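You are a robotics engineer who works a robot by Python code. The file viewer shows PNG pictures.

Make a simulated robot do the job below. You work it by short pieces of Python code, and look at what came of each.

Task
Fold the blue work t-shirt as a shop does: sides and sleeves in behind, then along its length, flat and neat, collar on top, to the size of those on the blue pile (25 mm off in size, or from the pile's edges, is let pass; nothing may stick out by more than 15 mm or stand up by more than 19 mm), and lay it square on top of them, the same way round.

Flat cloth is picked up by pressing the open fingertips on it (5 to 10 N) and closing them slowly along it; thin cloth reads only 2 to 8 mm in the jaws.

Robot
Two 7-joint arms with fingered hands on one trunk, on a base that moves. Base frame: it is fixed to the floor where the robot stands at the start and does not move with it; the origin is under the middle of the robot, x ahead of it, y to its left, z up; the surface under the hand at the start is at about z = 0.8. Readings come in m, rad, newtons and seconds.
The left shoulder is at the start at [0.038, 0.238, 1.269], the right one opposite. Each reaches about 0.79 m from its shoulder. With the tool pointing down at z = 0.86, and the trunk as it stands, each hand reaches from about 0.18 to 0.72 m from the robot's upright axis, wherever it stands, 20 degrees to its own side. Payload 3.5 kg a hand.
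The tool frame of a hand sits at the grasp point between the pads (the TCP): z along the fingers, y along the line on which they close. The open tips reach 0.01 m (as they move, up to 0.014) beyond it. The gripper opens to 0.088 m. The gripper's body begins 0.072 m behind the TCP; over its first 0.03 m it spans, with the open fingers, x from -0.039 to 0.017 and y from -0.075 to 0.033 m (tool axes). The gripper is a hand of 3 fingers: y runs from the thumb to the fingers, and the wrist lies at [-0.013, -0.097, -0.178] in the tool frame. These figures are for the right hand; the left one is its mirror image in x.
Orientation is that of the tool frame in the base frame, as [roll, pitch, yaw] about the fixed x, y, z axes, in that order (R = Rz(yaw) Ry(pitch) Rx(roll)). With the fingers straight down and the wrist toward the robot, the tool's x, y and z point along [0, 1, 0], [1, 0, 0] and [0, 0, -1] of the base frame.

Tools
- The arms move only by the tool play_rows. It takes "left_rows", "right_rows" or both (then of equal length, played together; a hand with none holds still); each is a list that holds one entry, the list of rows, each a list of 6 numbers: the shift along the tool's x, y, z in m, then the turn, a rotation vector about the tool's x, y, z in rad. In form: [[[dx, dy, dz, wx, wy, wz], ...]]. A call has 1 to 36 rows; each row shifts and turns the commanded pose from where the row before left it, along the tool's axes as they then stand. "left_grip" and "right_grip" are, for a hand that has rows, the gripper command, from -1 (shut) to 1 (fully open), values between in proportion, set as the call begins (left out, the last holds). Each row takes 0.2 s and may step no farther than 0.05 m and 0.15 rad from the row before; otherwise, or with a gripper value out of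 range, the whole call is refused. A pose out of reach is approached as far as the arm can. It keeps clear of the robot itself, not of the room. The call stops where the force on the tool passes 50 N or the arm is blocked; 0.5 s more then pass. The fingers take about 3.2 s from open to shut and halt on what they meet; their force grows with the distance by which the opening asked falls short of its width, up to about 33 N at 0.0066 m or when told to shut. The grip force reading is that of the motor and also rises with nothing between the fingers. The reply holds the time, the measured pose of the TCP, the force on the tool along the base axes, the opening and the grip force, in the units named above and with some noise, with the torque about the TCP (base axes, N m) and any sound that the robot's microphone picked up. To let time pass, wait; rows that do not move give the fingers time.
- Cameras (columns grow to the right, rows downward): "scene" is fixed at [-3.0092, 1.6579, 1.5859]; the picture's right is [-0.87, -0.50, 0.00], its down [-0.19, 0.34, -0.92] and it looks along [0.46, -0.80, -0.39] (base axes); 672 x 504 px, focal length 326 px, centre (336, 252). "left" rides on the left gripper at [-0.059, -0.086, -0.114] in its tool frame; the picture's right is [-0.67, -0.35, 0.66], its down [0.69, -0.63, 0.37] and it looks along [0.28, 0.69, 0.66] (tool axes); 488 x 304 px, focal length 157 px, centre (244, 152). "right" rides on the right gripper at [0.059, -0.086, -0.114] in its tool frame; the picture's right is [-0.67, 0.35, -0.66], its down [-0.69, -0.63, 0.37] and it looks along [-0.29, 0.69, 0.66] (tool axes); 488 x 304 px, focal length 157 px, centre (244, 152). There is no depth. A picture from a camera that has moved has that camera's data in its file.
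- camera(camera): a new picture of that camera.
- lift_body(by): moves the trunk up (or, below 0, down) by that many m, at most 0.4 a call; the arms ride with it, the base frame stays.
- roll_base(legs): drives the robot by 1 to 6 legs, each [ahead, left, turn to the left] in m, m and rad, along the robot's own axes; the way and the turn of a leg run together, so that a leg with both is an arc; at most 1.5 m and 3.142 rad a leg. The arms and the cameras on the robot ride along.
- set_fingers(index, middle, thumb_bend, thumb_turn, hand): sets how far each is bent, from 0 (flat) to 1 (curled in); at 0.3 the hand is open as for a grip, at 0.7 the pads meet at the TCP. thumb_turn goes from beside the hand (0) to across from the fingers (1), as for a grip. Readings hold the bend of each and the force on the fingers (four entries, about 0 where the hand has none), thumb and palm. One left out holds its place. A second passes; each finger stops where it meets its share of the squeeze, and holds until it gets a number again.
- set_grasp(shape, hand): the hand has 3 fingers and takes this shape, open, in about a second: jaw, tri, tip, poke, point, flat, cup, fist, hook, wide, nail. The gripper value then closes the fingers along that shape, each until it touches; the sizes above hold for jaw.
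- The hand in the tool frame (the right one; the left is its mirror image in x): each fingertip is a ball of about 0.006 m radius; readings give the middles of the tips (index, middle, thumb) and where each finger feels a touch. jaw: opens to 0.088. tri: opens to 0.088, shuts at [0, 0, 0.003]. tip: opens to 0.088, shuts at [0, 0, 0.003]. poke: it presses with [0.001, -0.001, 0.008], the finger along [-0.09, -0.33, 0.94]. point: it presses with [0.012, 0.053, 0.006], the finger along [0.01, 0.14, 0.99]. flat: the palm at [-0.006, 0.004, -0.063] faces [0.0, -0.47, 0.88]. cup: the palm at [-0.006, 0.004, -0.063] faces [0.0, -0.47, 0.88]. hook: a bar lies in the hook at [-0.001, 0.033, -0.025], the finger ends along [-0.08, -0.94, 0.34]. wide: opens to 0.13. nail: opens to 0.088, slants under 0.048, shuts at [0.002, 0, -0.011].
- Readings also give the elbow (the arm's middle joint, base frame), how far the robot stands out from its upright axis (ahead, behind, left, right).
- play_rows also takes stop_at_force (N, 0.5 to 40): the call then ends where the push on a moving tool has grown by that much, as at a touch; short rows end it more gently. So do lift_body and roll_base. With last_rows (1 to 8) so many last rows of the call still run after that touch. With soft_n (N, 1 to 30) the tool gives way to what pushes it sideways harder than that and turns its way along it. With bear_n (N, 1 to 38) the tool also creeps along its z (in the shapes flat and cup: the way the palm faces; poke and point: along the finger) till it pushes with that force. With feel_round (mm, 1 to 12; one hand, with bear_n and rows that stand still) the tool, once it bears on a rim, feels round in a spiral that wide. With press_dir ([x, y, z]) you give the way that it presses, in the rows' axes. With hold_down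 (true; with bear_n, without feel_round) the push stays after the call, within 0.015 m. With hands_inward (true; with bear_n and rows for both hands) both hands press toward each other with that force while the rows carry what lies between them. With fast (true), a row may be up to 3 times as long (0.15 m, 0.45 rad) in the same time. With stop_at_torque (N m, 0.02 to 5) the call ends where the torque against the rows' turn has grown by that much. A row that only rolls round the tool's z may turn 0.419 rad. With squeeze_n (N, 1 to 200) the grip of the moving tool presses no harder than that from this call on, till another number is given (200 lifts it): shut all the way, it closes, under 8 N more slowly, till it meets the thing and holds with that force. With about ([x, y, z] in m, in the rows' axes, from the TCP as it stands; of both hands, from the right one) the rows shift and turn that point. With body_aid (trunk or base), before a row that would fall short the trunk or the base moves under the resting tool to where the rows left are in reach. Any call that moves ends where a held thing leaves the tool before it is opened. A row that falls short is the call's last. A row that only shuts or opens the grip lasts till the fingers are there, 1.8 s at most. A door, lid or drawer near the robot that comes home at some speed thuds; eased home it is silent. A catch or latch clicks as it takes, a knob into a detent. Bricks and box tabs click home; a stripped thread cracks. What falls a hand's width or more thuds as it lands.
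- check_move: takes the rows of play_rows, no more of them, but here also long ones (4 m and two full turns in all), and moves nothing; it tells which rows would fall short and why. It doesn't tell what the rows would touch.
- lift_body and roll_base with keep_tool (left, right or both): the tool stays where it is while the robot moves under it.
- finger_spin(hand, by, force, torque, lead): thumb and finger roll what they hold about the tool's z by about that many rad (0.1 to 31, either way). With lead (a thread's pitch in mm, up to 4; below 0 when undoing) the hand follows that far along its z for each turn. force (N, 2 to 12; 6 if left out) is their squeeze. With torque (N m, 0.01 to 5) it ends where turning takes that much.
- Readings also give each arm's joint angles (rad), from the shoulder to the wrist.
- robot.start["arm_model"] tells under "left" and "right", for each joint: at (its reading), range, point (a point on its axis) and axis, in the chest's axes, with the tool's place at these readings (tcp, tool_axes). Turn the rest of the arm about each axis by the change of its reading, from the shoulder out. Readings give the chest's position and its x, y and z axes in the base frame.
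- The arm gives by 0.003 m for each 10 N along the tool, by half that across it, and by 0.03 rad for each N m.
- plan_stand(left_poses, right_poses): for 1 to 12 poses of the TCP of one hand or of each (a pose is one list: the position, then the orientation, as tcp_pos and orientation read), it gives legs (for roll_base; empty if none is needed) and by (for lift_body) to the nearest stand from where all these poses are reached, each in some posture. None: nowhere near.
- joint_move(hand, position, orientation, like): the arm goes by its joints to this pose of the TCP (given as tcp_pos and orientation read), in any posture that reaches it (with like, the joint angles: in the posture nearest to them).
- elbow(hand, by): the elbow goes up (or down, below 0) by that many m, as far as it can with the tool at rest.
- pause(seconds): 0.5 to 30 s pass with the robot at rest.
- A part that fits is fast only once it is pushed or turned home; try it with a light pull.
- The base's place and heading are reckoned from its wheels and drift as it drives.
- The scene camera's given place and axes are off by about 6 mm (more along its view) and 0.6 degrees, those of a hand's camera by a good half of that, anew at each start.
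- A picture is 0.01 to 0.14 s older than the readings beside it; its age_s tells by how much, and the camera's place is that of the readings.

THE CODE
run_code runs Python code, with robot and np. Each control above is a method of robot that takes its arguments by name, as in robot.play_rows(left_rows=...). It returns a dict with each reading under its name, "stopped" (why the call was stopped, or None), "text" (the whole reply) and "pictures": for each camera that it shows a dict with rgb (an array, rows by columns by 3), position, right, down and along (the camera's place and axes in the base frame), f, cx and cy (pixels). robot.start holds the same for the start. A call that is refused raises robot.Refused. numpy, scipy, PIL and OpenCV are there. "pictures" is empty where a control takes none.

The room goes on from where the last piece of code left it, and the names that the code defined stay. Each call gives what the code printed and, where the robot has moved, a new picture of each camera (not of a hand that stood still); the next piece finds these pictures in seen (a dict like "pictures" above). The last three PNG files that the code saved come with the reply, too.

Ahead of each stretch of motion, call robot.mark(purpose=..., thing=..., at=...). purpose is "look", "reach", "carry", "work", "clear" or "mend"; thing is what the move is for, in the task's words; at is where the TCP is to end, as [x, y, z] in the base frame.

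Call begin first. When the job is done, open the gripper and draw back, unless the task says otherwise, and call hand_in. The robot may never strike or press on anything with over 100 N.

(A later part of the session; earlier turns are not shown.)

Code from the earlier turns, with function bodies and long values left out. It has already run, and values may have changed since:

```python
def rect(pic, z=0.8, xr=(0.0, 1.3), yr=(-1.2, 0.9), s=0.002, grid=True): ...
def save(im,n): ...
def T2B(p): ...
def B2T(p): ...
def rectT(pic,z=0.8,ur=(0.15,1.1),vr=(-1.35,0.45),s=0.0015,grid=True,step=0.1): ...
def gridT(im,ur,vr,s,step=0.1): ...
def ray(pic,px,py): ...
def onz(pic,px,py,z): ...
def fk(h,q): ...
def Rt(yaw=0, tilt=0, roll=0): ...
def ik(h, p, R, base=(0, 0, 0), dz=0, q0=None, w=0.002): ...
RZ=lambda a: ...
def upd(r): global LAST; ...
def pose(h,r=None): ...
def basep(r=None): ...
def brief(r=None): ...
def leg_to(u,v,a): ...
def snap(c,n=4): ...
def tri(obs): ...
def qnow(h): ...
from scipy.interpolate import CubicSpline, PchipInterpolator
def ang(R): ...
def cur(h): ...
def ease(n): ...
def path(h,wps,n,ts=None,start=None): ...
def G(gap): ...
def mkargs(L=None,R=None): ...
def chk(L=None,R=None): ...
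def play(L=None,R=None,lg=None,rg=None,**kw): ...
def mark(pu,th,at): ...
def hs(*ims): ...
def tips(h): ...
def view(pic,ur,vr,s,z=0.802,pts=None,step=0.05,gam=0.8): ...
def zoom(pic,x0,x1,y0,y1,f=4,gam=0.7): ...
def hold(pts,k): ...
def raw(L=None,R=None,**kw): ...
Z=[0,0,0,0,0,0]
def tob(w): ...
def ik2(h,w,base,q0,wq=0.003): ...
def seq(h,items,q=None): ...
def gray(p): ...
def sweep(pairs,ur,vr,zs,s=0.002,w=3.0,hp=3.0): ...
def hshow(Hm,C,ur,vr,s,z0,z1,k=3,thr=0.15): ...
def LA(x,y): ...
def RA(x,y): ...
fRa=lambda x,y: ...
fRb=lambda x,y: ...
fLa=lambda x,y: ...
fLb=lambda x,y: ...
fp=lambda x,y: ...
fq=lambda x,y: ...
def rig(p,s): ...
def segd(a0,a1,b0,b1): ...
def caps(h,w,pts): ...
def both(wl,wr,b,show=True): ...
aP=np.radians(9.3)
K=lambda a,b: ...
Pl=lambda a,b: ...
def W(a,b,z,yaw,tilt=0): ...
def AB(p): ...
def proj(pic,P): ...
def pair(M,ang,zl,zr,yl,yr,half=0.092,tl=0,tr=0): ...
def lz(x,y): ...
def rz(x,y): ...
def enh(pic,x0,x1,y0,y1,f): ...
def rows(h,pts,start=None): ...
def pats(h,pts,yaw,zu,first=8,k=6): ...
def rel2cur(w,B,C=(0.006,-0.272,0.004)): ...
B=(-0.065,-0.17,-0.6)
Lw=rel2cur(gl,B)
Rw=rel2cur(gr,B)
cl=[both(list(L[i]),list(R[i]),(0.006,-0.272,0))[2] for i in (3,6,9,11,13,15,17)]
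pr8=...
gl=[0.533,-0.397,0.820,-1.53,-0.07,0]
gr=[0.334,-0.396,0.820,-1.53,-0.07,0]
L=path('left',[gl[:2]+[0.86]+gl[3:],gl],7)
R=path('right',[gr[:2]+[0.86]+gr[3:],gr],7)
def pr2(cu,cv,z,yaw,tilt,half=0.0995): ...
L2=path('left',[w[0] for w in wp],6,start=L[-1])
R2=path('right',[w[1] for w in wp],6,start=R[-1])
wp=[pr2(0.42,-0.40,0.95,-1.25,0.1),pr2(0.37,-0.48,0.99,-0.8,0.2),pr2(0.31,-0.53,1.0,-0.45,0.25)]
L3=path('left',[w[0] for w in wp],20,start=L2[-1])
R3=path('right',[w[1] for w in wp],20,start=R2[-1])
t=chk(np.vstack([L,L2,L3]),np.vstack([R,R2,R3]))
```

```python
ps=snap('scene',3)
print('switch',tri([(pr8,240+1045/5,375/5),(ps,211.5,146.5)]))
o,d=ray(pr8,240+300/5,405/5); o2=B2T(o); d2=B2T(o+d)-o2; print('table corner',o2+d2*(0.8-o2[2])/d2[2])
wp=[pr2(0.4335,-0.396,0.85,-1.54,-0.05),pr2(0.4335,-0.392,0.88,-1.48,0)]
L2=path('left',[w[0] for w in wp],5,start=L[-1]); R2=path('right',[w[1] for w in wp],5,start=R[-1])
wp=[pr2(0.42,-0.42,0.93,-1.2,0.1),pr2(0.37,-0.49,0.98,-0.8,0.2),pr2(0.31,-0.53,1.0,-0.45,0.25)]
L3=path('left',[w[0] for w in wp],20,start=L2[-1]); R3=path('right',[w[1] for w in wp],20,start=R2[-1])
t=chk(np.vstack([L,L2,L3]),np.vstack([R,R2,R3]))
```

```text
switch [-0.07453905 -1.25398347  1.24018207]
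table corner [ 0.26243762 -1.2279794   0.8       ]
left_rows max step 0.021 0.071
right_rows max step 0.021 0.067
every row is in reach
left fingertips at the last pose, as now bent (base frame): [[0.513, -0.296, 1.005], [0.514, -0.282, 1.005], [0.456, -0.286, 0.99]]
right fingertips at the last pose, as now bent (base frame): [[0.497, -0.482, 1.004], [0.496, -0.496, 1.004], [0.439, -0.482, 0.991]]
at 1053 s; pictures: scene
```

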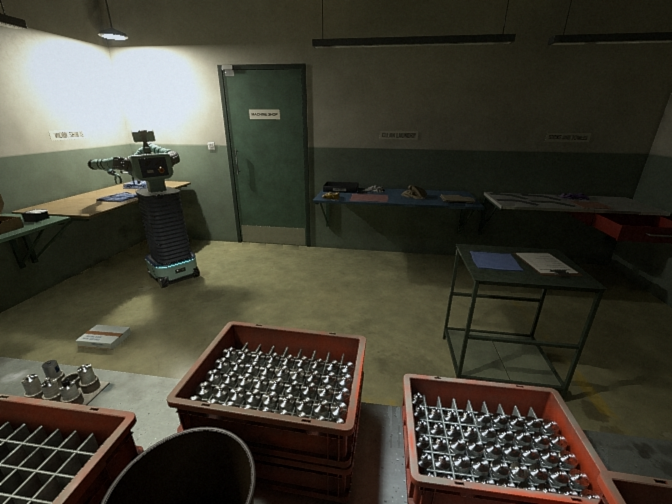

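```python
mark('reach','shoulders of the folded blue work t-shirt',[0.533,-0.397,0.816])
play(L,R)
r6=[[0,0,.0015,0,0,0]]*2+[Z]*5
raw(r6,r6,bear_n=7.5)
pl1=snap('left',1); pr1=snap('right',1)
raw([Z]*9,[Z]*9,left_grip=-1,right_grip=-1,squeeze_n=18,bear_n=7.5)
pl2=snap('left',1); pr2_=snap('right',1)
save(hs(zoom(pl1,0,488,0,304,2,0.7),zoom(pr1,0,488,0,304,2,0.7)),'a.png')
save(hs(zoom(pl2,0,488,0,304,2,0.7),zoom(pr2_,0,488,0,304,2,0.7)),'b.png')
mark('carry','folded blue work t-shirt',[0.533,-0.39,1.07])
wp=[pr2(0.4335,-0.396,0.845,-1.54,-0.05),pr2(0.4335,-0.392,0.872,-1.50,0)]
L2=path('left',[w[0] for w in wp],6); R2=path('right',[w[1] for w in wp],6)
t=chk(L2,R2)
if 'short' not in t:
    play(L2,R2)
    pl3=snap('left',2); pr3=snap('right',2); ps=snap('scene',3)
    save(hs(zoom(pl3,0,488,0,304,2,0.7),zoom(pr3,0,488,0,304,2,0.7)),'c.png')
```

```text
t 1055.6 stopped None base [-0.067 -0.174 -0.614] chest z 1.1788
left [ 0.5321 -0.3977  0.8209] roll,tilt,yaw [ 0.003 -0.072 -1.531] F [-0.7  1.5  0.5] gap 0.0444 gf 0.0 ff [0.0, 0.1, 0.1, 0.0, 0.1, 0.0] elb [ 0.403 -0.075  1.102] q [1.239, 0.707, -1.326, 1.005, 1.97, -0.843, -0.318]
right [ 0.3338 -0.3948  0.8208] roll,tilt,yaw [ 0.005 -0.067 -1.524] F [0.4 0.8 3. ] gap 0.0455 gf 0.0 ff [0.0, 0.0, 0.0, 0.1, 0.1, 0.0] elb [ 0.149 -0.445  1.201] q [1.878, -0.026, -2.107, 1.26, 2.019, -1.47, 3.007]
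t 1057.8 stopped None base [-0.067 -0.174 -0.614] chest z 1.1789
left [ 0.5316 -0.3965  0.8136] roll,tilt,yaw [ 0.005 -0.075 -1.529] F [0.4 0.3 7.7] gap 0.0458 gf 0.1 ff [0.0, 0.0, 0.1, 0.1, 0.0, 0.0] elb [ 0.401 -0.078  1.097] q [1.227, 0.691, -1.321, 0.981, 1.969, -0.84, -0.333]
right [ 0.3332 -0.3946  0.8141] roll,tilt,yaw [ 0.007 -0.068 -1.524] F [-2.  -0.1  6. ] gap 0.0458 gf 0.0 ff [0.0, 0.0, 0.0, 0.0, 0.0, 0.0] elb [ 0.15  -0.445  1.194] q [1.859, -0.037, -2.114, 1.239, 2.009, -1.464, 3.004]
t 1063.8 stopped None base [-0.067 -0.174 -0.614] chest z 1.1788
left [ 0.5313 -0.3965  0.814 ] roll,tilt,yaw [ 0.005 -0.074 -1.529] F [-0.6  2.7  7.6] gap 0.0014 gf 17.7 ff [0.1, 0.0, 0.0, 0.0, 0.1, 0.0] elb [ 0.401 -0.079  1.097] q [1.229, 0.689, -1.319, 0.979, 1.969, -0.841, -0.333]
right [ 0.3334 -0.3939  0.8145] roll,tilt,yaw [ 0.007 -0.07  -1.524] F [1.8 1.7 7.8] gap 0.0 gf 17.8 ff [0.0, 0.0, 0.0, 0.0, 0.0, 0.0] elb [ 0.149 -0.445  1.194] q [1.857, -0.035, -2.112, 1.239, 2.007, -1.461, 3.002]
left_rows max step 0.013 0.026
right_rows max step 0.013 0.027
every row is in reach
left fingertips at the last pose, as now bent (base frame): [[0.629, -0.17, 0.868], [0.642, -0.165, 0.867], [0.627, -0.153, 0.867]]
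right fingertips at the last pose, as now bent (base frame): [[0.457, -0.25, 0.869], [0.446, -0.258, 0.867], [0.447, -0.239, 0.868]]
t 1067.2 stopped None base [-0.067 -0.174 -0.614] chest z 1.1791
left [ 0.5326 -0.3846  0.8694] roll,tilt,yaw [-0.005 -0.    -1.499] F [-1.1 -0.3 -0.6] gap 0.0012 gf 18.6 ff [0.0, 0.0, 0.1, 0.0, 0.1, 0.0] elb [ 0.415 -0.037  1.128] q [1.258, 0.864, -1.306, 1.218, 1.946, -0.806, -0.209]
right [ 0.3341 -0.3993  0.8697] roll,tilt,yaw [-0.007 -0.004 -1.504] F [1.5 0.7 2. ] gap 0.0 gf 17.7 ff [0.0, 0.1, 0.1, 0.1, 0.0, 0.0] elb [ 0.146 -0.441  1.24 ] q [2.002, 0.009, -2.086, 1.342, 2.1, -1.546, 3.018]
at 1067 s; pictures: scene, right, left, a.png, b.png, c.png
```

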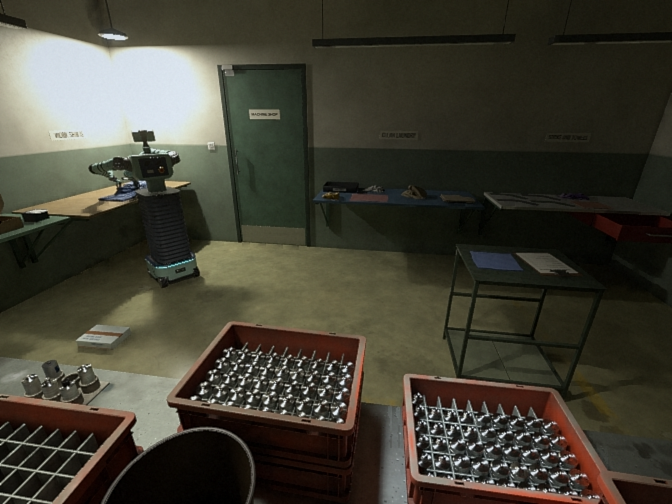

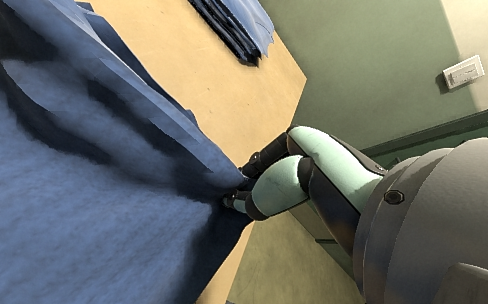

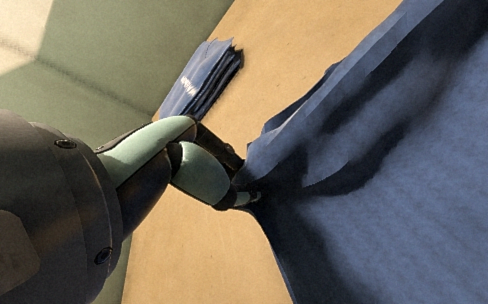

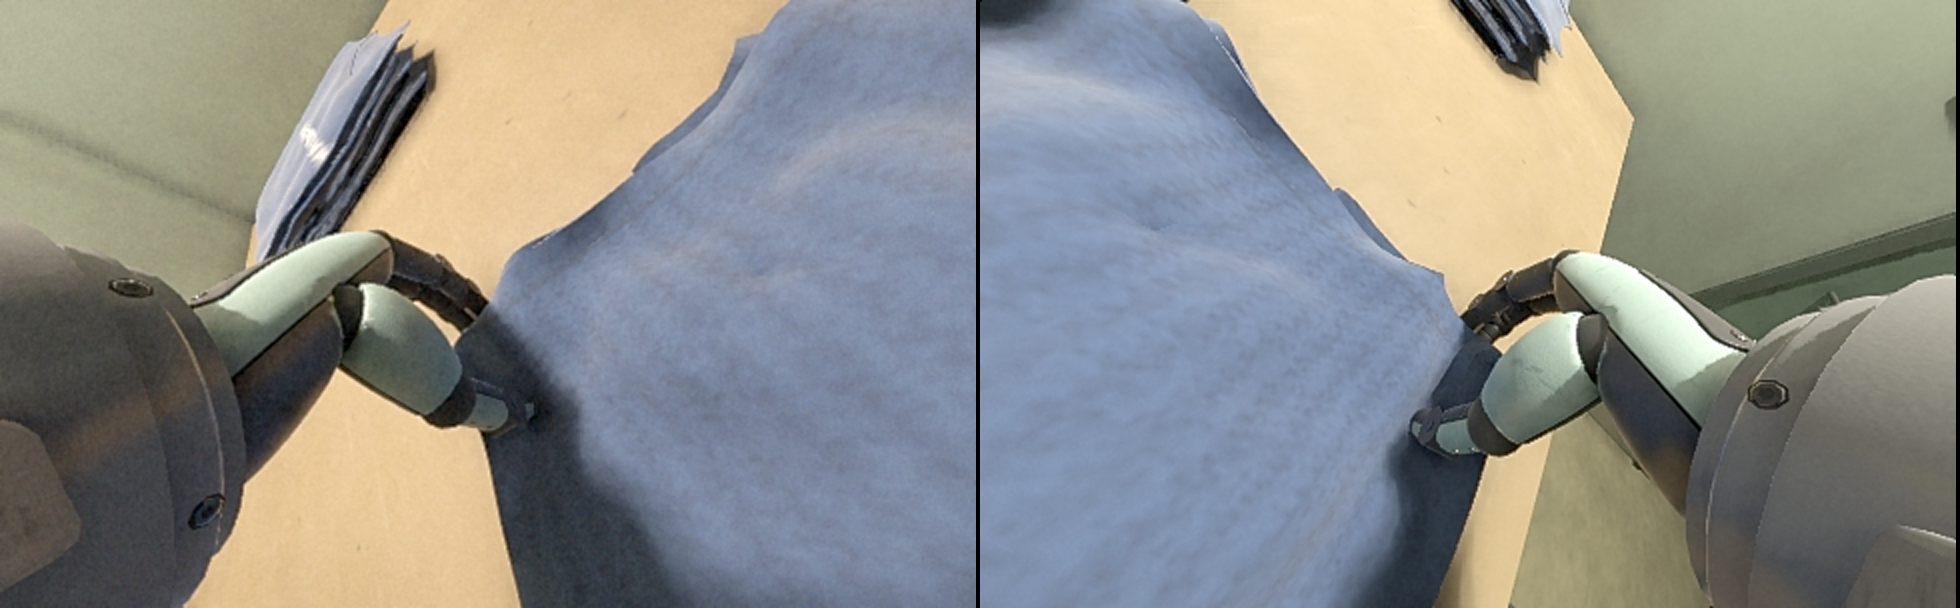

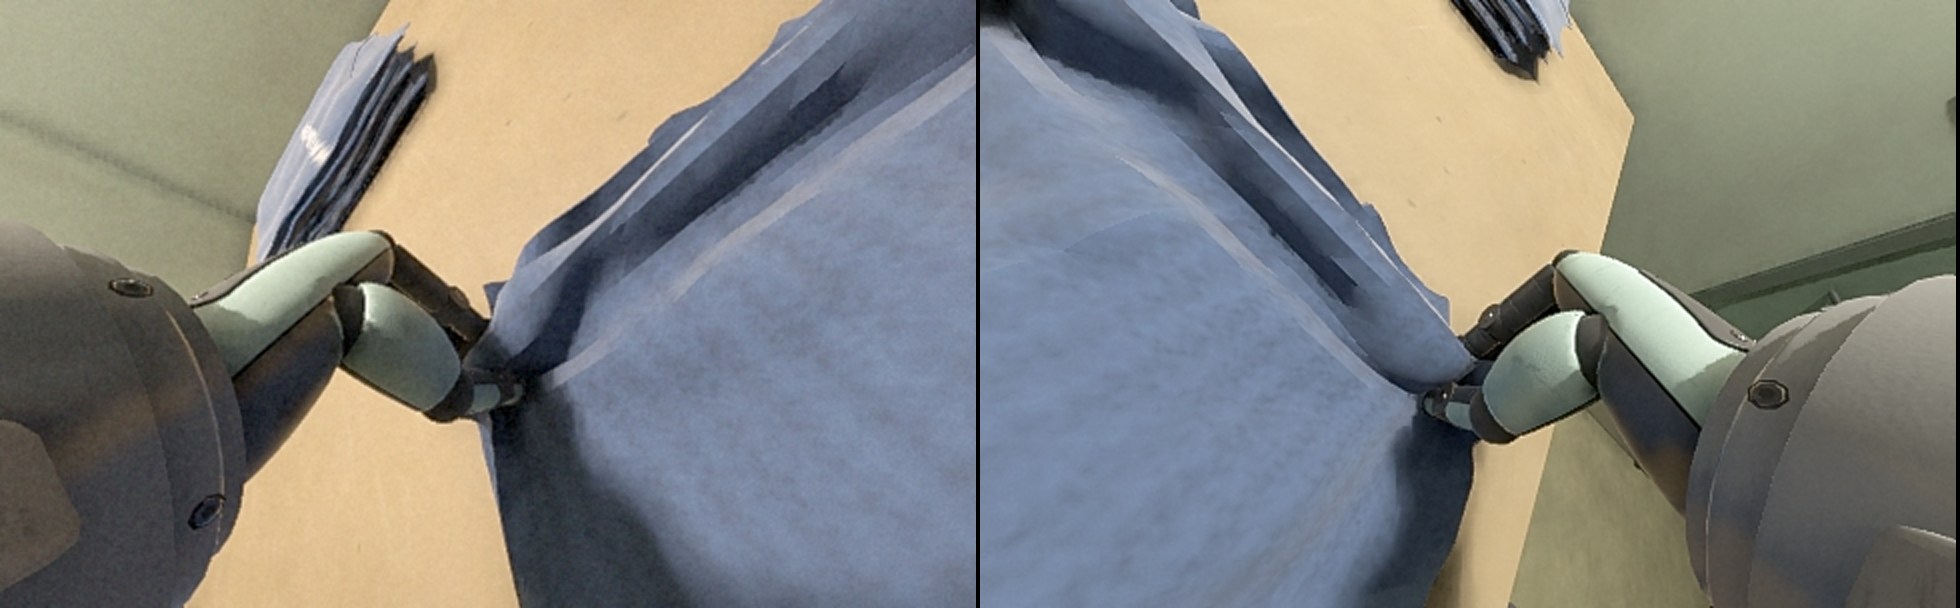

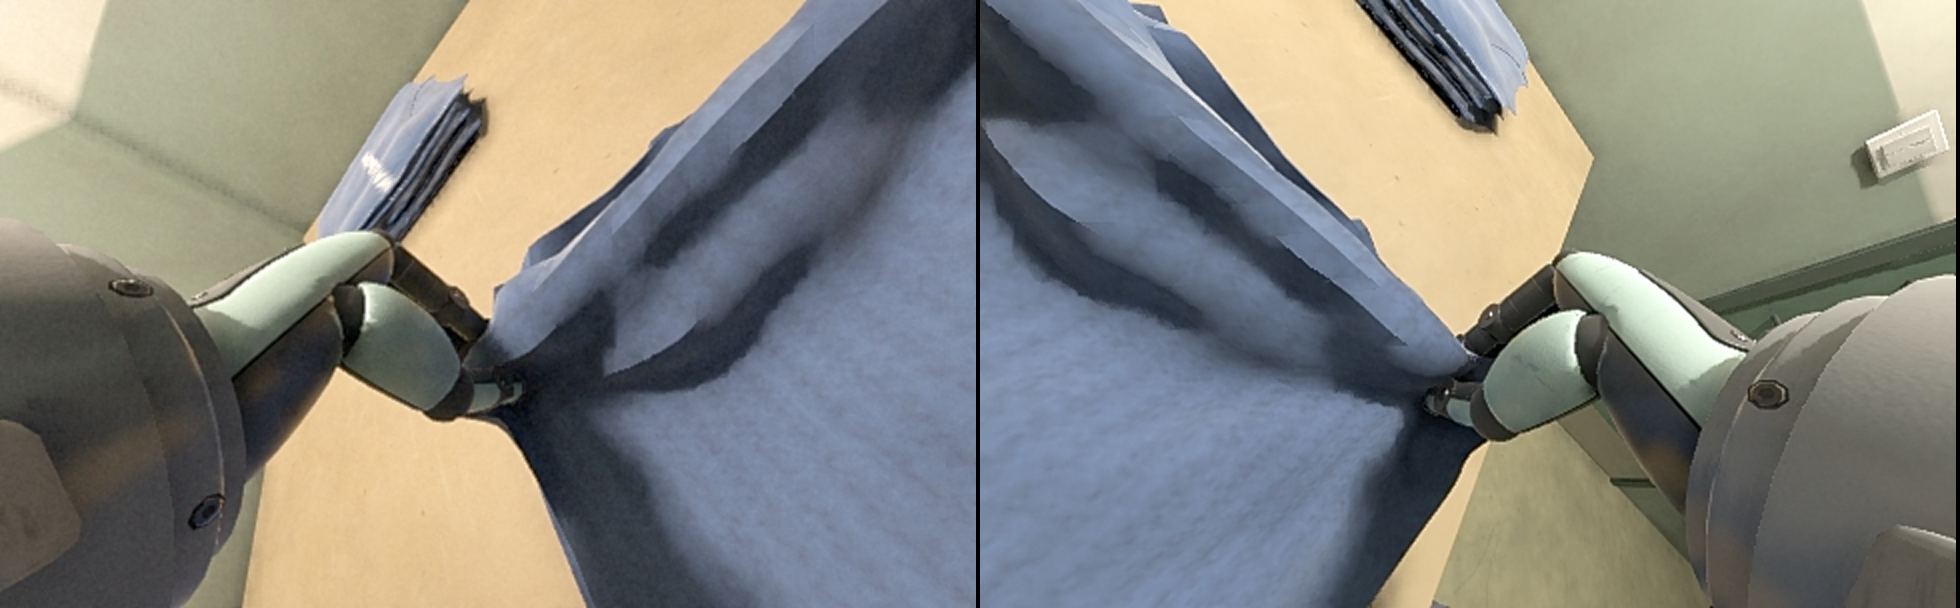

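```python
import inspect
brief()
ps=snap('scene',4)
save(zoom(ps,20,220,110,260,5,1.0),'a.png')
```

```text
t 1067.2 stopped None base [-0.067 -0.174 -0.614] chest z 1.1791
left [ 0.5326 -0.3846  0.8694] roll,tilt,yaw [-0.005 -0.    -1.499] F [-1.1 -0.3 -0.6] gap 0.0012 gf 18.6 ff [0.0, 0.0, 0.1, 0.0, 0.1, 0.0] elb [ 0.415 -0.037  1.128] q [1.258, 0.864, -1.306, 1.218, 1.946, -0.806, -0.209]
right [ 0.3341 -0.3993  0.8697] roll,tilt,yaw [-0.007 -0.004 -1.504] F [1.5 0.7 2. ] gap 0.0 gf 17.7 ff [0.0, 0.1, 0.1, 0.1, 0.0, 0.0] elb [ 0.146 -0.441  1.24 ] q [2.002, 0.009, -2.086, 1.342, 2.1, -1.546, 3.018]
at 1067 s; pictures: a.png
```

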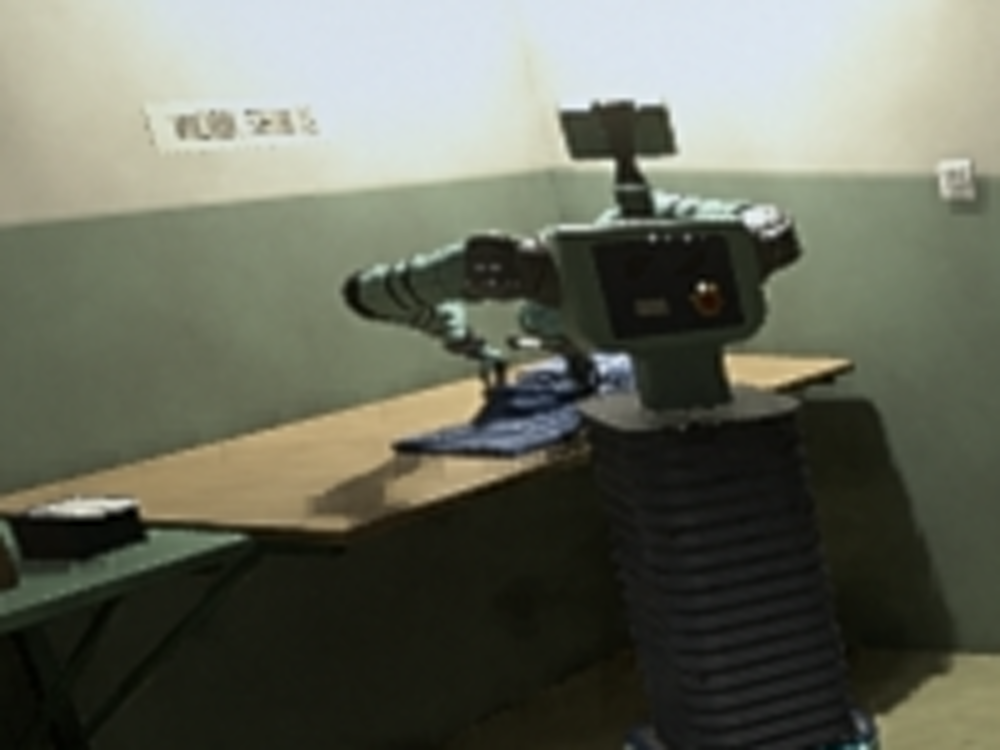

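```python
pl_=snap('left',3); pr_=snap('right',3)
save(zoom(pl_,0,488,0,304,2,0.7),'a.png'); save(zoom(pr_,0,488,0,304,2,0.7),'b.png')
```

```text
at 1067 s; pictures: a.png, b.png
```

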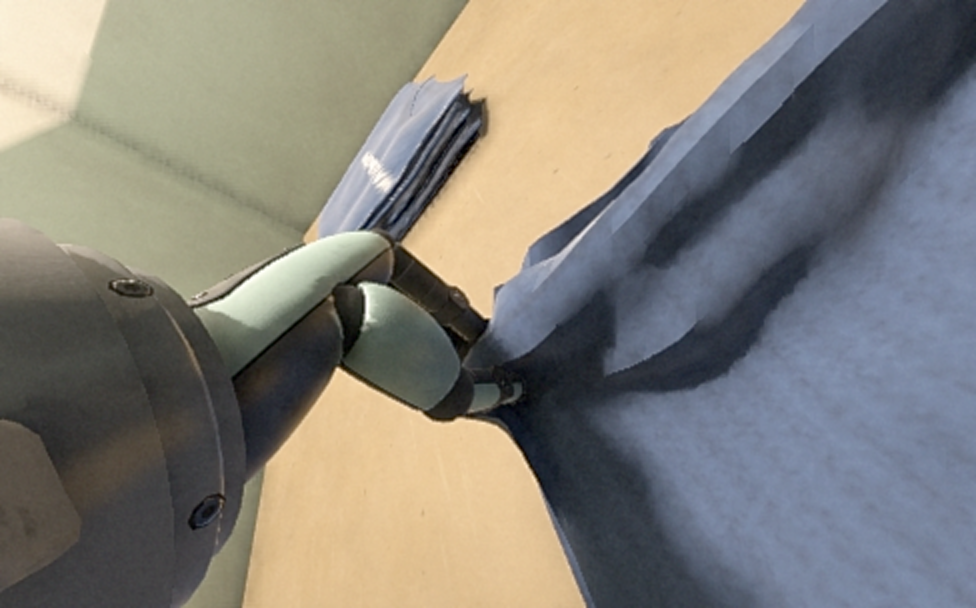

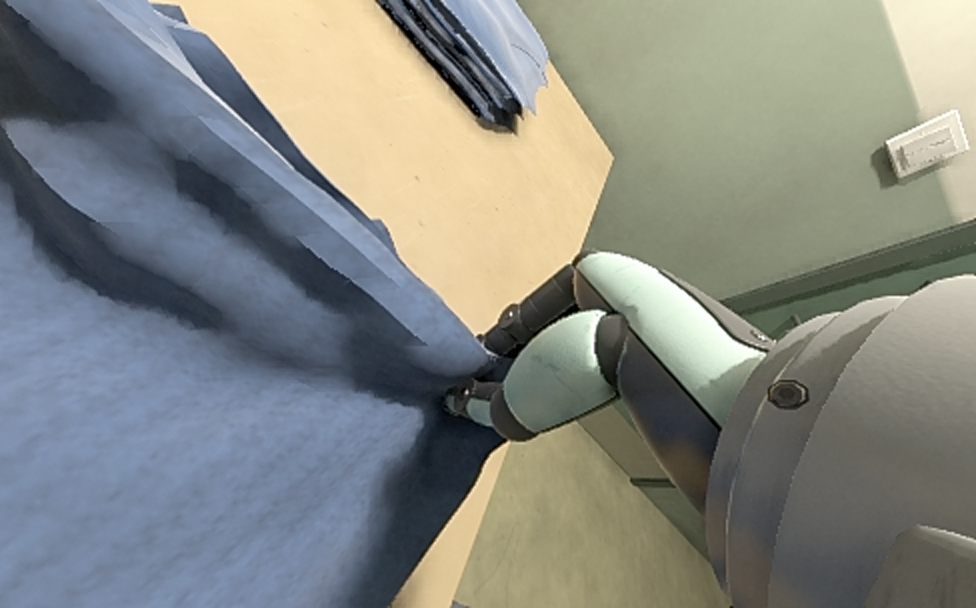

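```python
mark('carry','the folded blue t-shirt',[0.43,-0.39,1.06])
r=upd(robot.lift_body(by=0.19)); brief()
ps=snap('scene',4); pl_=snap('left',2); pr_=snap('right',2)
save(zoom(ps,20,220,110,260,5,0.8),'a.png'); save(zoom(pl_,0,488,0,304,2,0.7),'b.png'); save(zoom(pr_,0,488,0,304,2,0.7),'c.png')
```

```text
t 1070.3 stopped None base [-0.067 -0.174 -0.614] chest z 1.3706
left [ 0.5333 -0.3848  1.0571] roll,tilt,yaw [ 0.     0.006 -1.499] F [-1.5 -0.2 -0.7] gap 0.0012 gf 18.5 ff [0.0, 0.0, 0.1, 0.0, 0.0, 0.0] elb [ 0.362 -0.058  1.261] q [0.988, 0.583, -0.771, 0.941, 1.707, -1.147, -0.291]
right [ 0.335  -0.3994  1.0584] roll,tilt,yaw [-0.003  0.002 -1.504] F [-0.3 -0.8  1.5] gap 0.0 gf 17.8 ff [0.1, 0.0, 0.1, 0.0, 0.0, 0.0] elb [ 0.121 -0.43   1.41 ] q [1.81, -0.028, -2.051, 1.175, 2.056, -1.59, 2.92]
at 1071 s; pictures: scene, right, left, a.png, b.png, c.png
```

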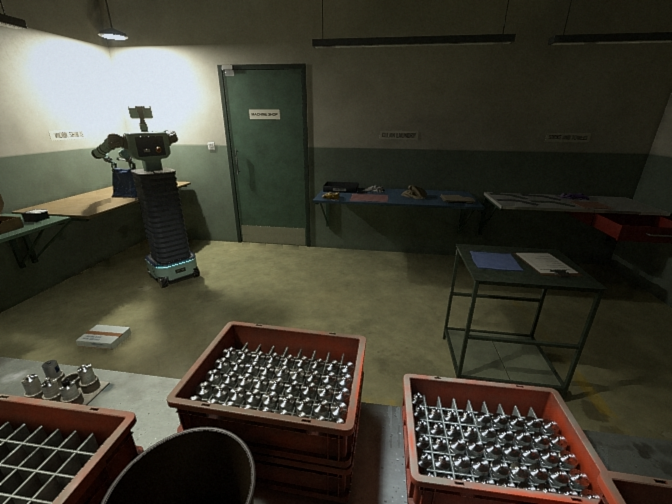

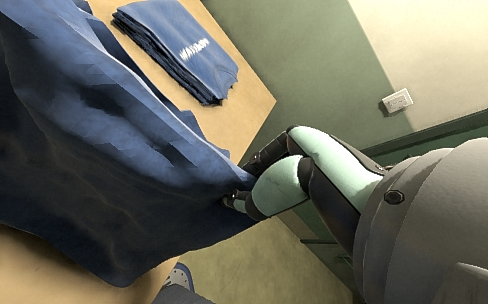

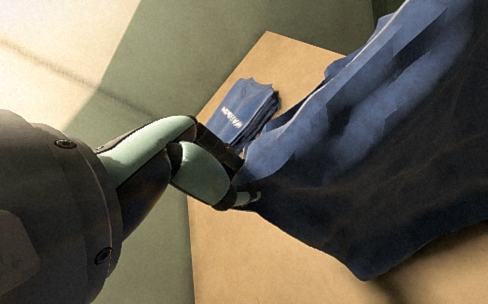

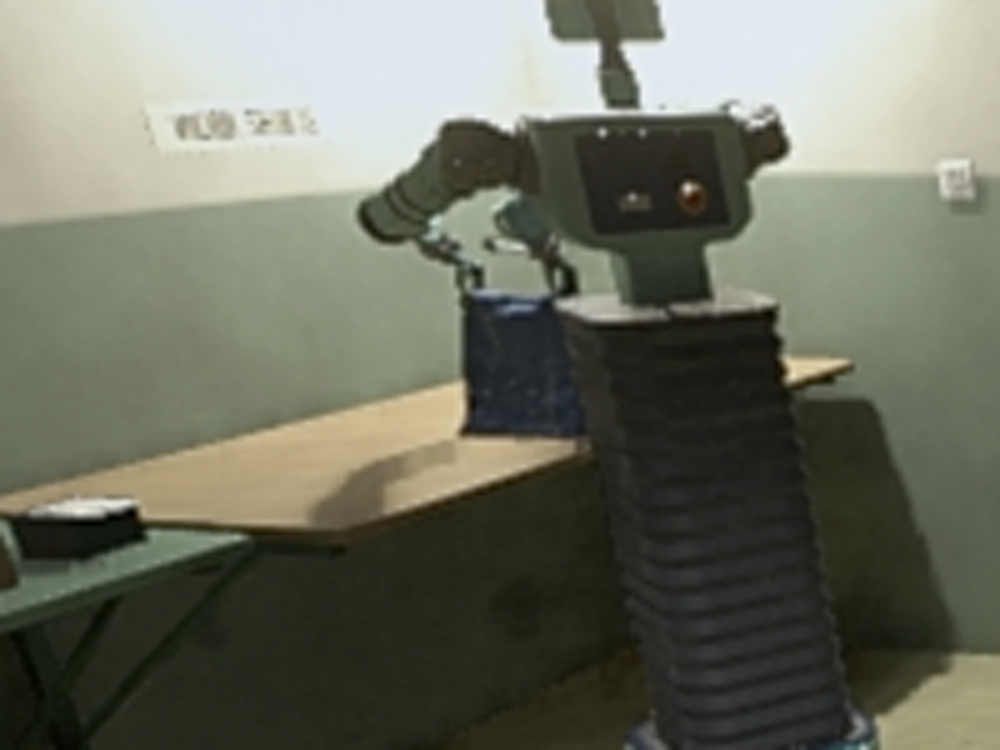

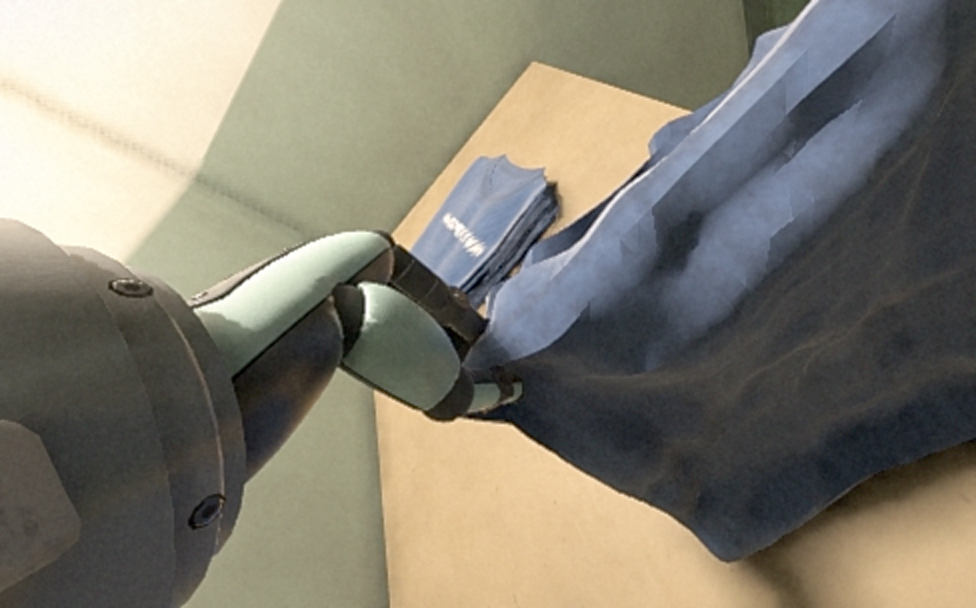

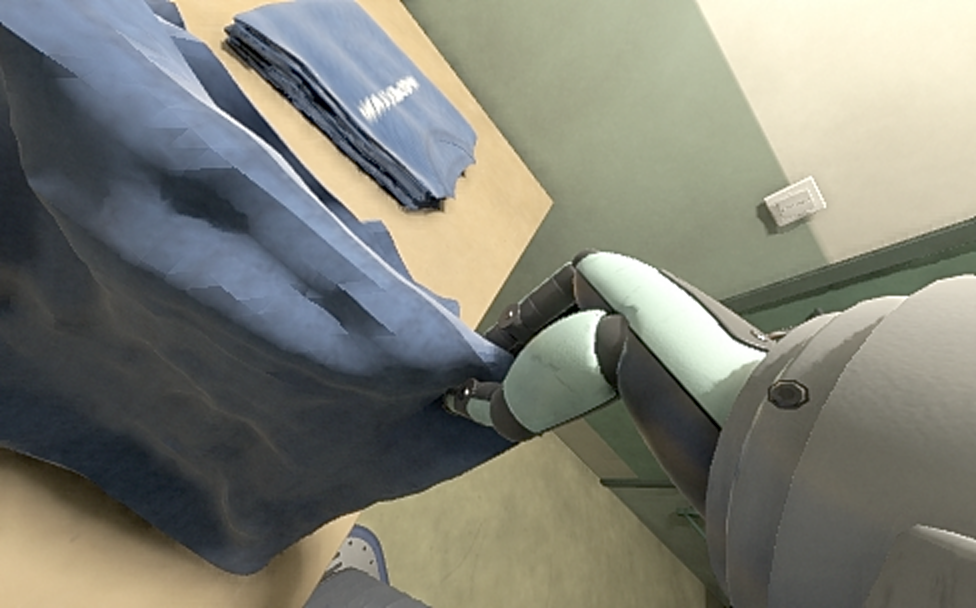

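```python
im=view(pr_,(0.35,0.9),(-1.12,-0.6),0.0007,z=0.85,step=0.05); save(im,'a.png')
im=view(pl_,(0.35,0.9),(-1.12,-0.6),0.0007,z=0.85,step=0.05); save(im,'b.png')
ws=[pr2(0.42,-0.42,1.125,-1.2,0.1),pr2(0.37,-0.49,1.17,-0.8,0.2),pr2(0.31,-0.53,1.19,-0.45,0.25)]
# pair path by interpolating pair parameters
def ppath(keys,n,ts=None):
    cl,cr=np.array(cur('left')),np.array(cur('right'))
    c=(cl[:3]+cr[:3])/2; d=cl[:2]-cr[:2]; yaw0=np.arctan2(-d[0],d[1]); half0=np.linalg.norm(d)/2
    K=np.array([[c[0],c[1],c[2],yaw0,(cl[4]+cr[4])/2,half0]]+[list(k)+([0.0995] if len(k)==5 else []) for k in keys])
    if ts is None:
        dd=np.linalg.norm(np.diff(K[:,:3],axis=0),axis=1)+0.1*np.linalg.norm(np.diff(K[:,3:5],axis=0),axis=1)+1e-6
        ts=np.r_[0,np.cumsum(dd)/dd.sum()]
    e=ease(n); P=PchipInterpolator(ts,K)(e)
    l0,r0=pr2(*K[0][:5],half=K[0][5]); dl=cl-np.array(l0); dr=cr-np.array(r0)
    L=[];R=[]
    for p,s in zip(P,e):
        l,r=pr2(*p[:5],half=p[5]); f=max(0,1-s*2)
        L.append(np.array(l)+dl*f); R.append(np.array(r)+dr*f)
    return np.array(L),np.array(R)
L,R=ppath([(0.42,-0.42,1.125,-1.2,0.1),(0.37,-0.49,1.17,-0.8,0.2),(0.31,-0.53,1.19,-0.45,0.25)],20)
t=chk(L,R); print(cur('left'),cur('right')); print(L[[0,5,10,-1]].round(3),R[[0,5,10,-1]].round(3))
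```

```text
left_rows max step 0.018 0.072
right_rows max step 0.022 0.073
every row is in reach
left fingertips at the last pose, as now bent (base frame): [[0.482, -0.291, 1.19], [0.485, -0.277, 1.188], [0.468, -0.285, 1.185]]
right fingertips at the last pose, as now bent (base frame): [[0.465, -0.48, 1.189], [0.466, -0.493, 1.188], [0.453, -0.484, 1.186]]
[ 0.53332783 -0.38475629  1.0571     -1.49907948  0.00559265  0.        ] [ 0.33504608 -0.39941498  1.0584     -1.5040747   0.00159265 -0.003     ]
[[ 0.533 -0.384  1.063 -1.478  0.013  0.   ]
 [ 0.519 -0.383  1.115 -1.26   0.084  0.   ]
 [ 0.468 -0.409  1.159 -0.926  0.173  0.   ]
 [ 0.353 -0.44   1.19  -0.45   0.25   0.   ]] [[ 0.335 -0.403  1.064 -1.483  0.009 -0.003]
 [ 0.329 -0.444  1.115 -1.263  0.082 -0.002]
 [ 0.309 -0.528  1.159 -0.926  0.173  0.   ]
 [ 0.267 -0.62   1.19  -0.45   0.25   0.   ]]
at 1071 s; pictures: scene, a.png, b.png
```

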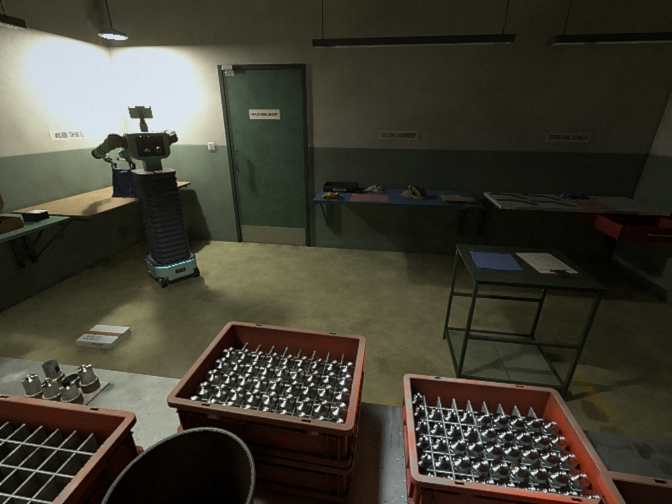

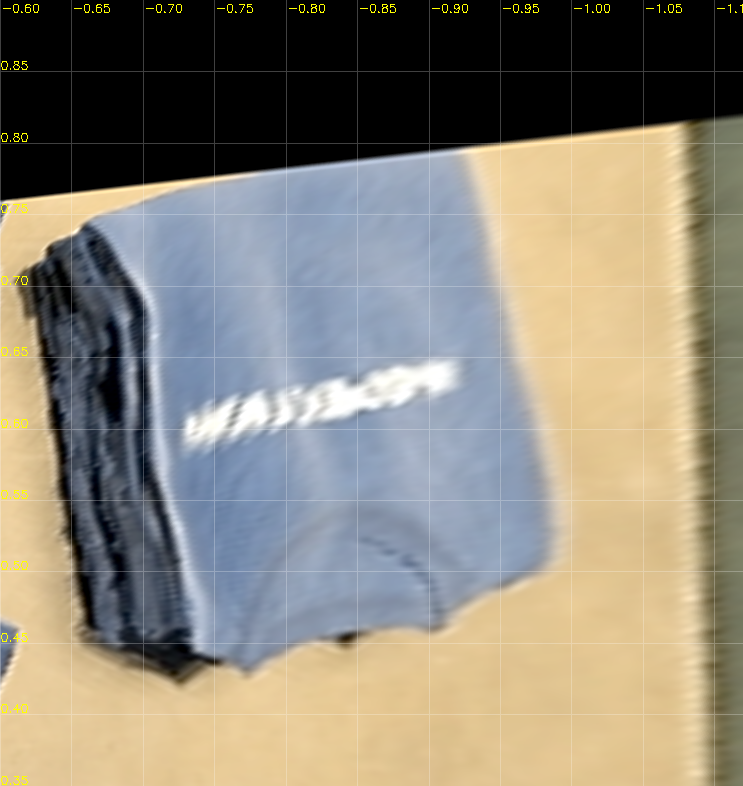

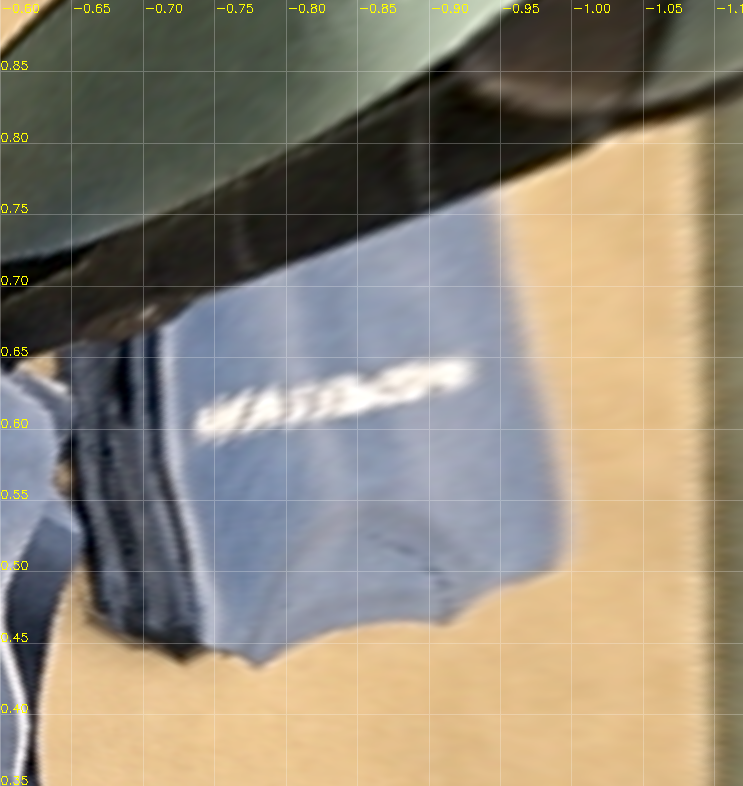

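```python
P1L,P1R=pl_,pr_
mark('carry','the folded blue t-shirt',[0.31,-0.53,1.19])
r=play(L,R)
ps=snap('scene',4); pl_=snap('left',3); pr_=snap('right',3)
save(zoom(ps,20,220,110,260,5,0.8),'a.png'); save(zoom(pl_,0,488,0,304,2,0.7),'b.png'); save(zoom(pr_,0,488,0,304,2,0.7),'c.png')
```

```text
t 1075.8 stopped None base [-0.067 -0.174 -0.614] chest z 1.3709
left [ 0.3529 -0.4402  1.1915] roll,tilt,yaw [ 0.003  0.25  -0.454] F [-2.9  0.1 -0.6] gap 0.0006 gf 17.6 ff [0.0, 0.0, 0.0, 0.1, 0.1, 0.0] elb [ 0.33  -0.116  1.241] q [1.011, 0.361, -0.878, 1.852, 1.037, -2.32, 2.112]
right [ 0.266  -0.6196  1.1921] roll,tilt,yaw [-0.     0.25  -0.452] F [ 0.5 -0.7  0. ] gap 0.0 gf 17.8 ff [0.1, 0.0, 0.0, 0.0, 0.1, 0.1] elb [-0.084 -0.643  1.514] q [1.911, 1.051, -2.142, 1.99, 0.77, -0.812, 2.068]
at 1081 s; pictures: scene, right, left, a.png, b.png, c.png
```

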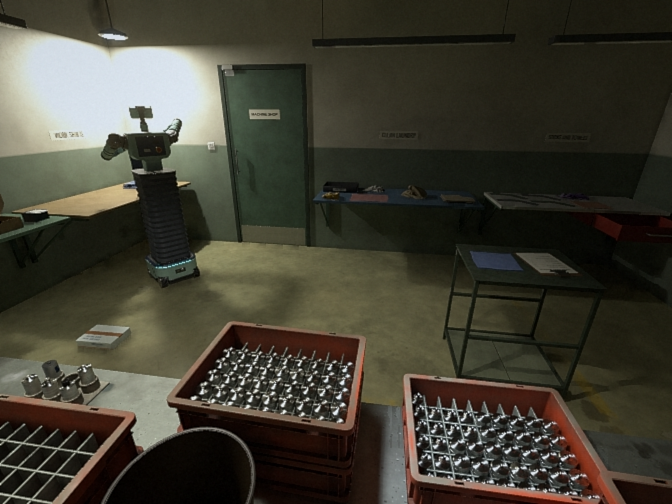

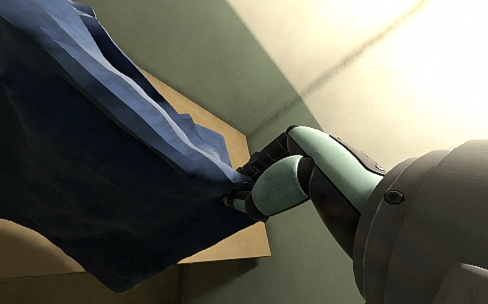

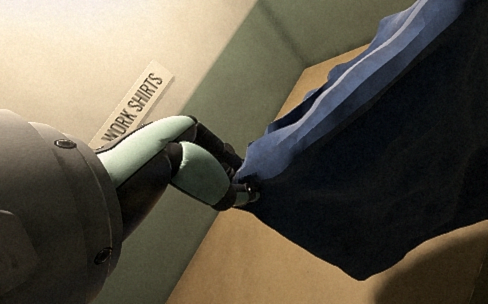

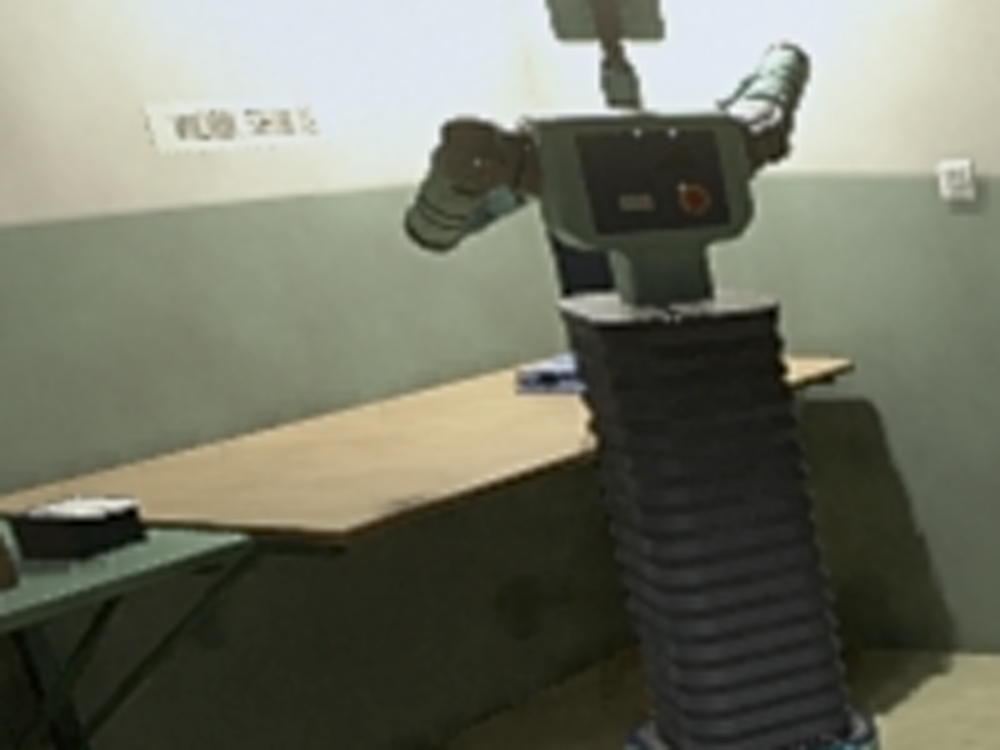

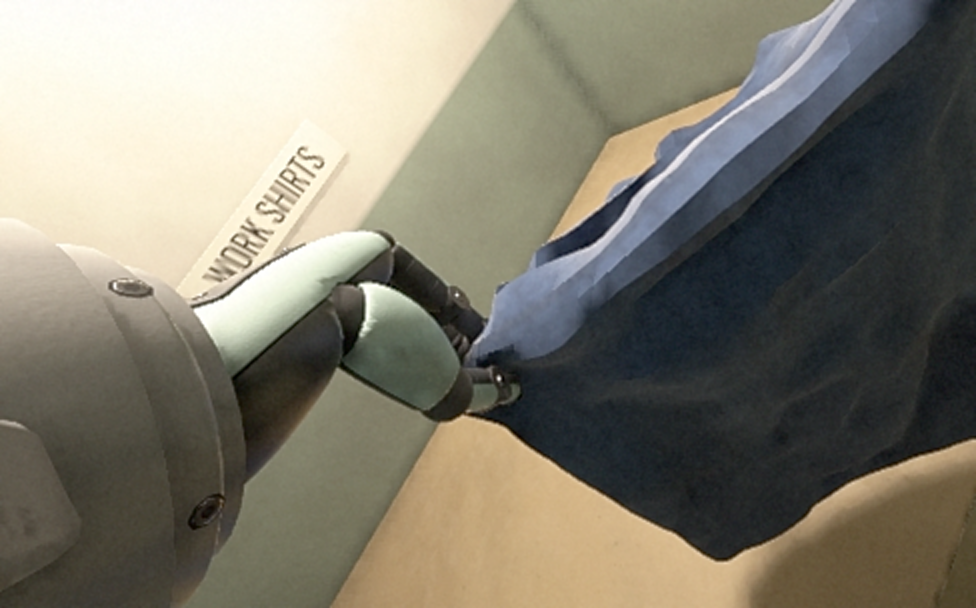

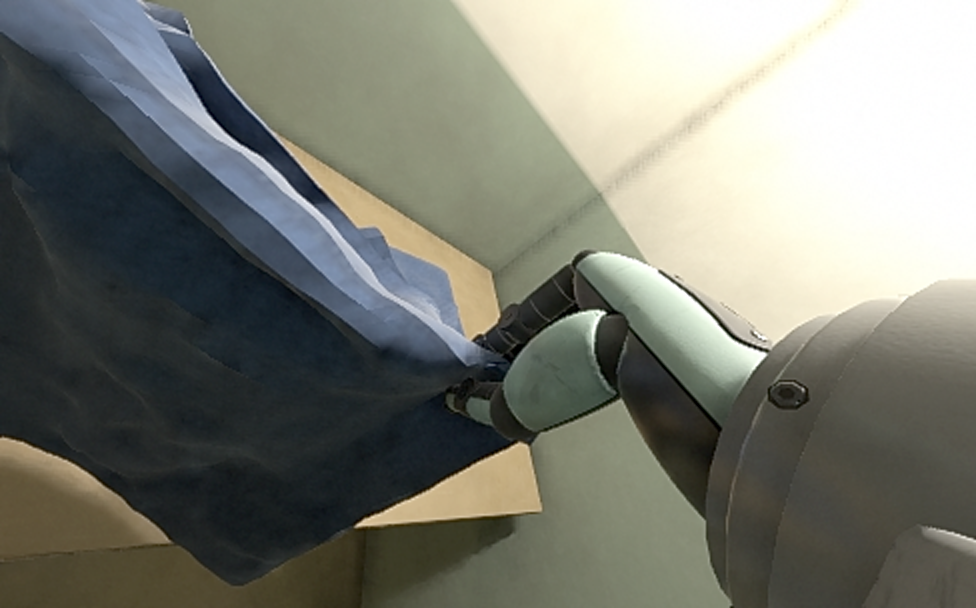

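```python
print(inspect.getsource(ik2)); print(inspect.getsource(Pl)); print(aP)
def prAB(a,b,z,tilt,dy=0):
    c=Pl(a,b); return (c[0],c[1],z,aP+dy,tilt)
for bv in (-0.70,-0.72,-0.75):
    for (a,z,tl) in ((0.635,1.14,0.7),(0.635,1.14,0.9),(0.65,1.14,0.9),(0.5,1.0,0.5),(0.355,0.875,0.0)):
        l,r_=pr2(*prAB(a,-0.93,z,tl)); both(l,r_,(0.004,bv,0))
print(robot.start.keys())
```

```text
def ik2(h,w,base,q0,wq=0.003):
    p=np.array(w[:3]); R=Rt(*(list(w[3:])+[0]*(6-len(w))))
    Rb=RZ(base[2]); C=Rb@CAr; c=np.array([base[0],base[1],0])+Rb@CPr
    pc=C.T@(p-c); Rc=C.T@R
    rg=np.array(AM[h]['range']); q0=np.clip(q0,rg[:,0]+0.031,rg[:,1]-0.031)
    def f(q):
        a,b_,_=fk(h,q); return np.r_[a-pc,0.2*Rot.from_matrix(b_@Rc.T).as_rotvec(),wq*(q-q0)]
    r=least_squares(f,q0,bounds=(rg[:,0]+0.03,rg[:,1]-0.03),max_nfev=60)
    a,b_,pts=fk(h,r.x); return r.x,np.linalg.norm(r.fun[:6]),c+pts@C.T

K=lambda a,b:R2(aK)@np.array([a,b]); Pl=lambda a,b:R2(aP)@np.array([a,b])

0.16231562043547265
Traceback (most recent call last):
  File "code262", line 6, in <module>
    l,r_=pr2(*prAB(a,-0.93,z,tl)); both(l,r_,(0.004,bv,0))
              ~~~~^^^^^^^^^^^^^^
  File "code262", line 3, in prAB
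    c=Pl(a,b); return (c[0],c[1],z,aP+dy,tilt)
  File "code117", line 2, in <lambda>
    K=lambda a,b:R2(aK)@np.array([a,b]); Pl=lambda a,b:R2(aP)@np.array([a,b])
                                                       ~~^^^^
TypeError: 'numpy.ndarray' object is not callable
at 1081 s; pictures: none, as the robot has not moved
```

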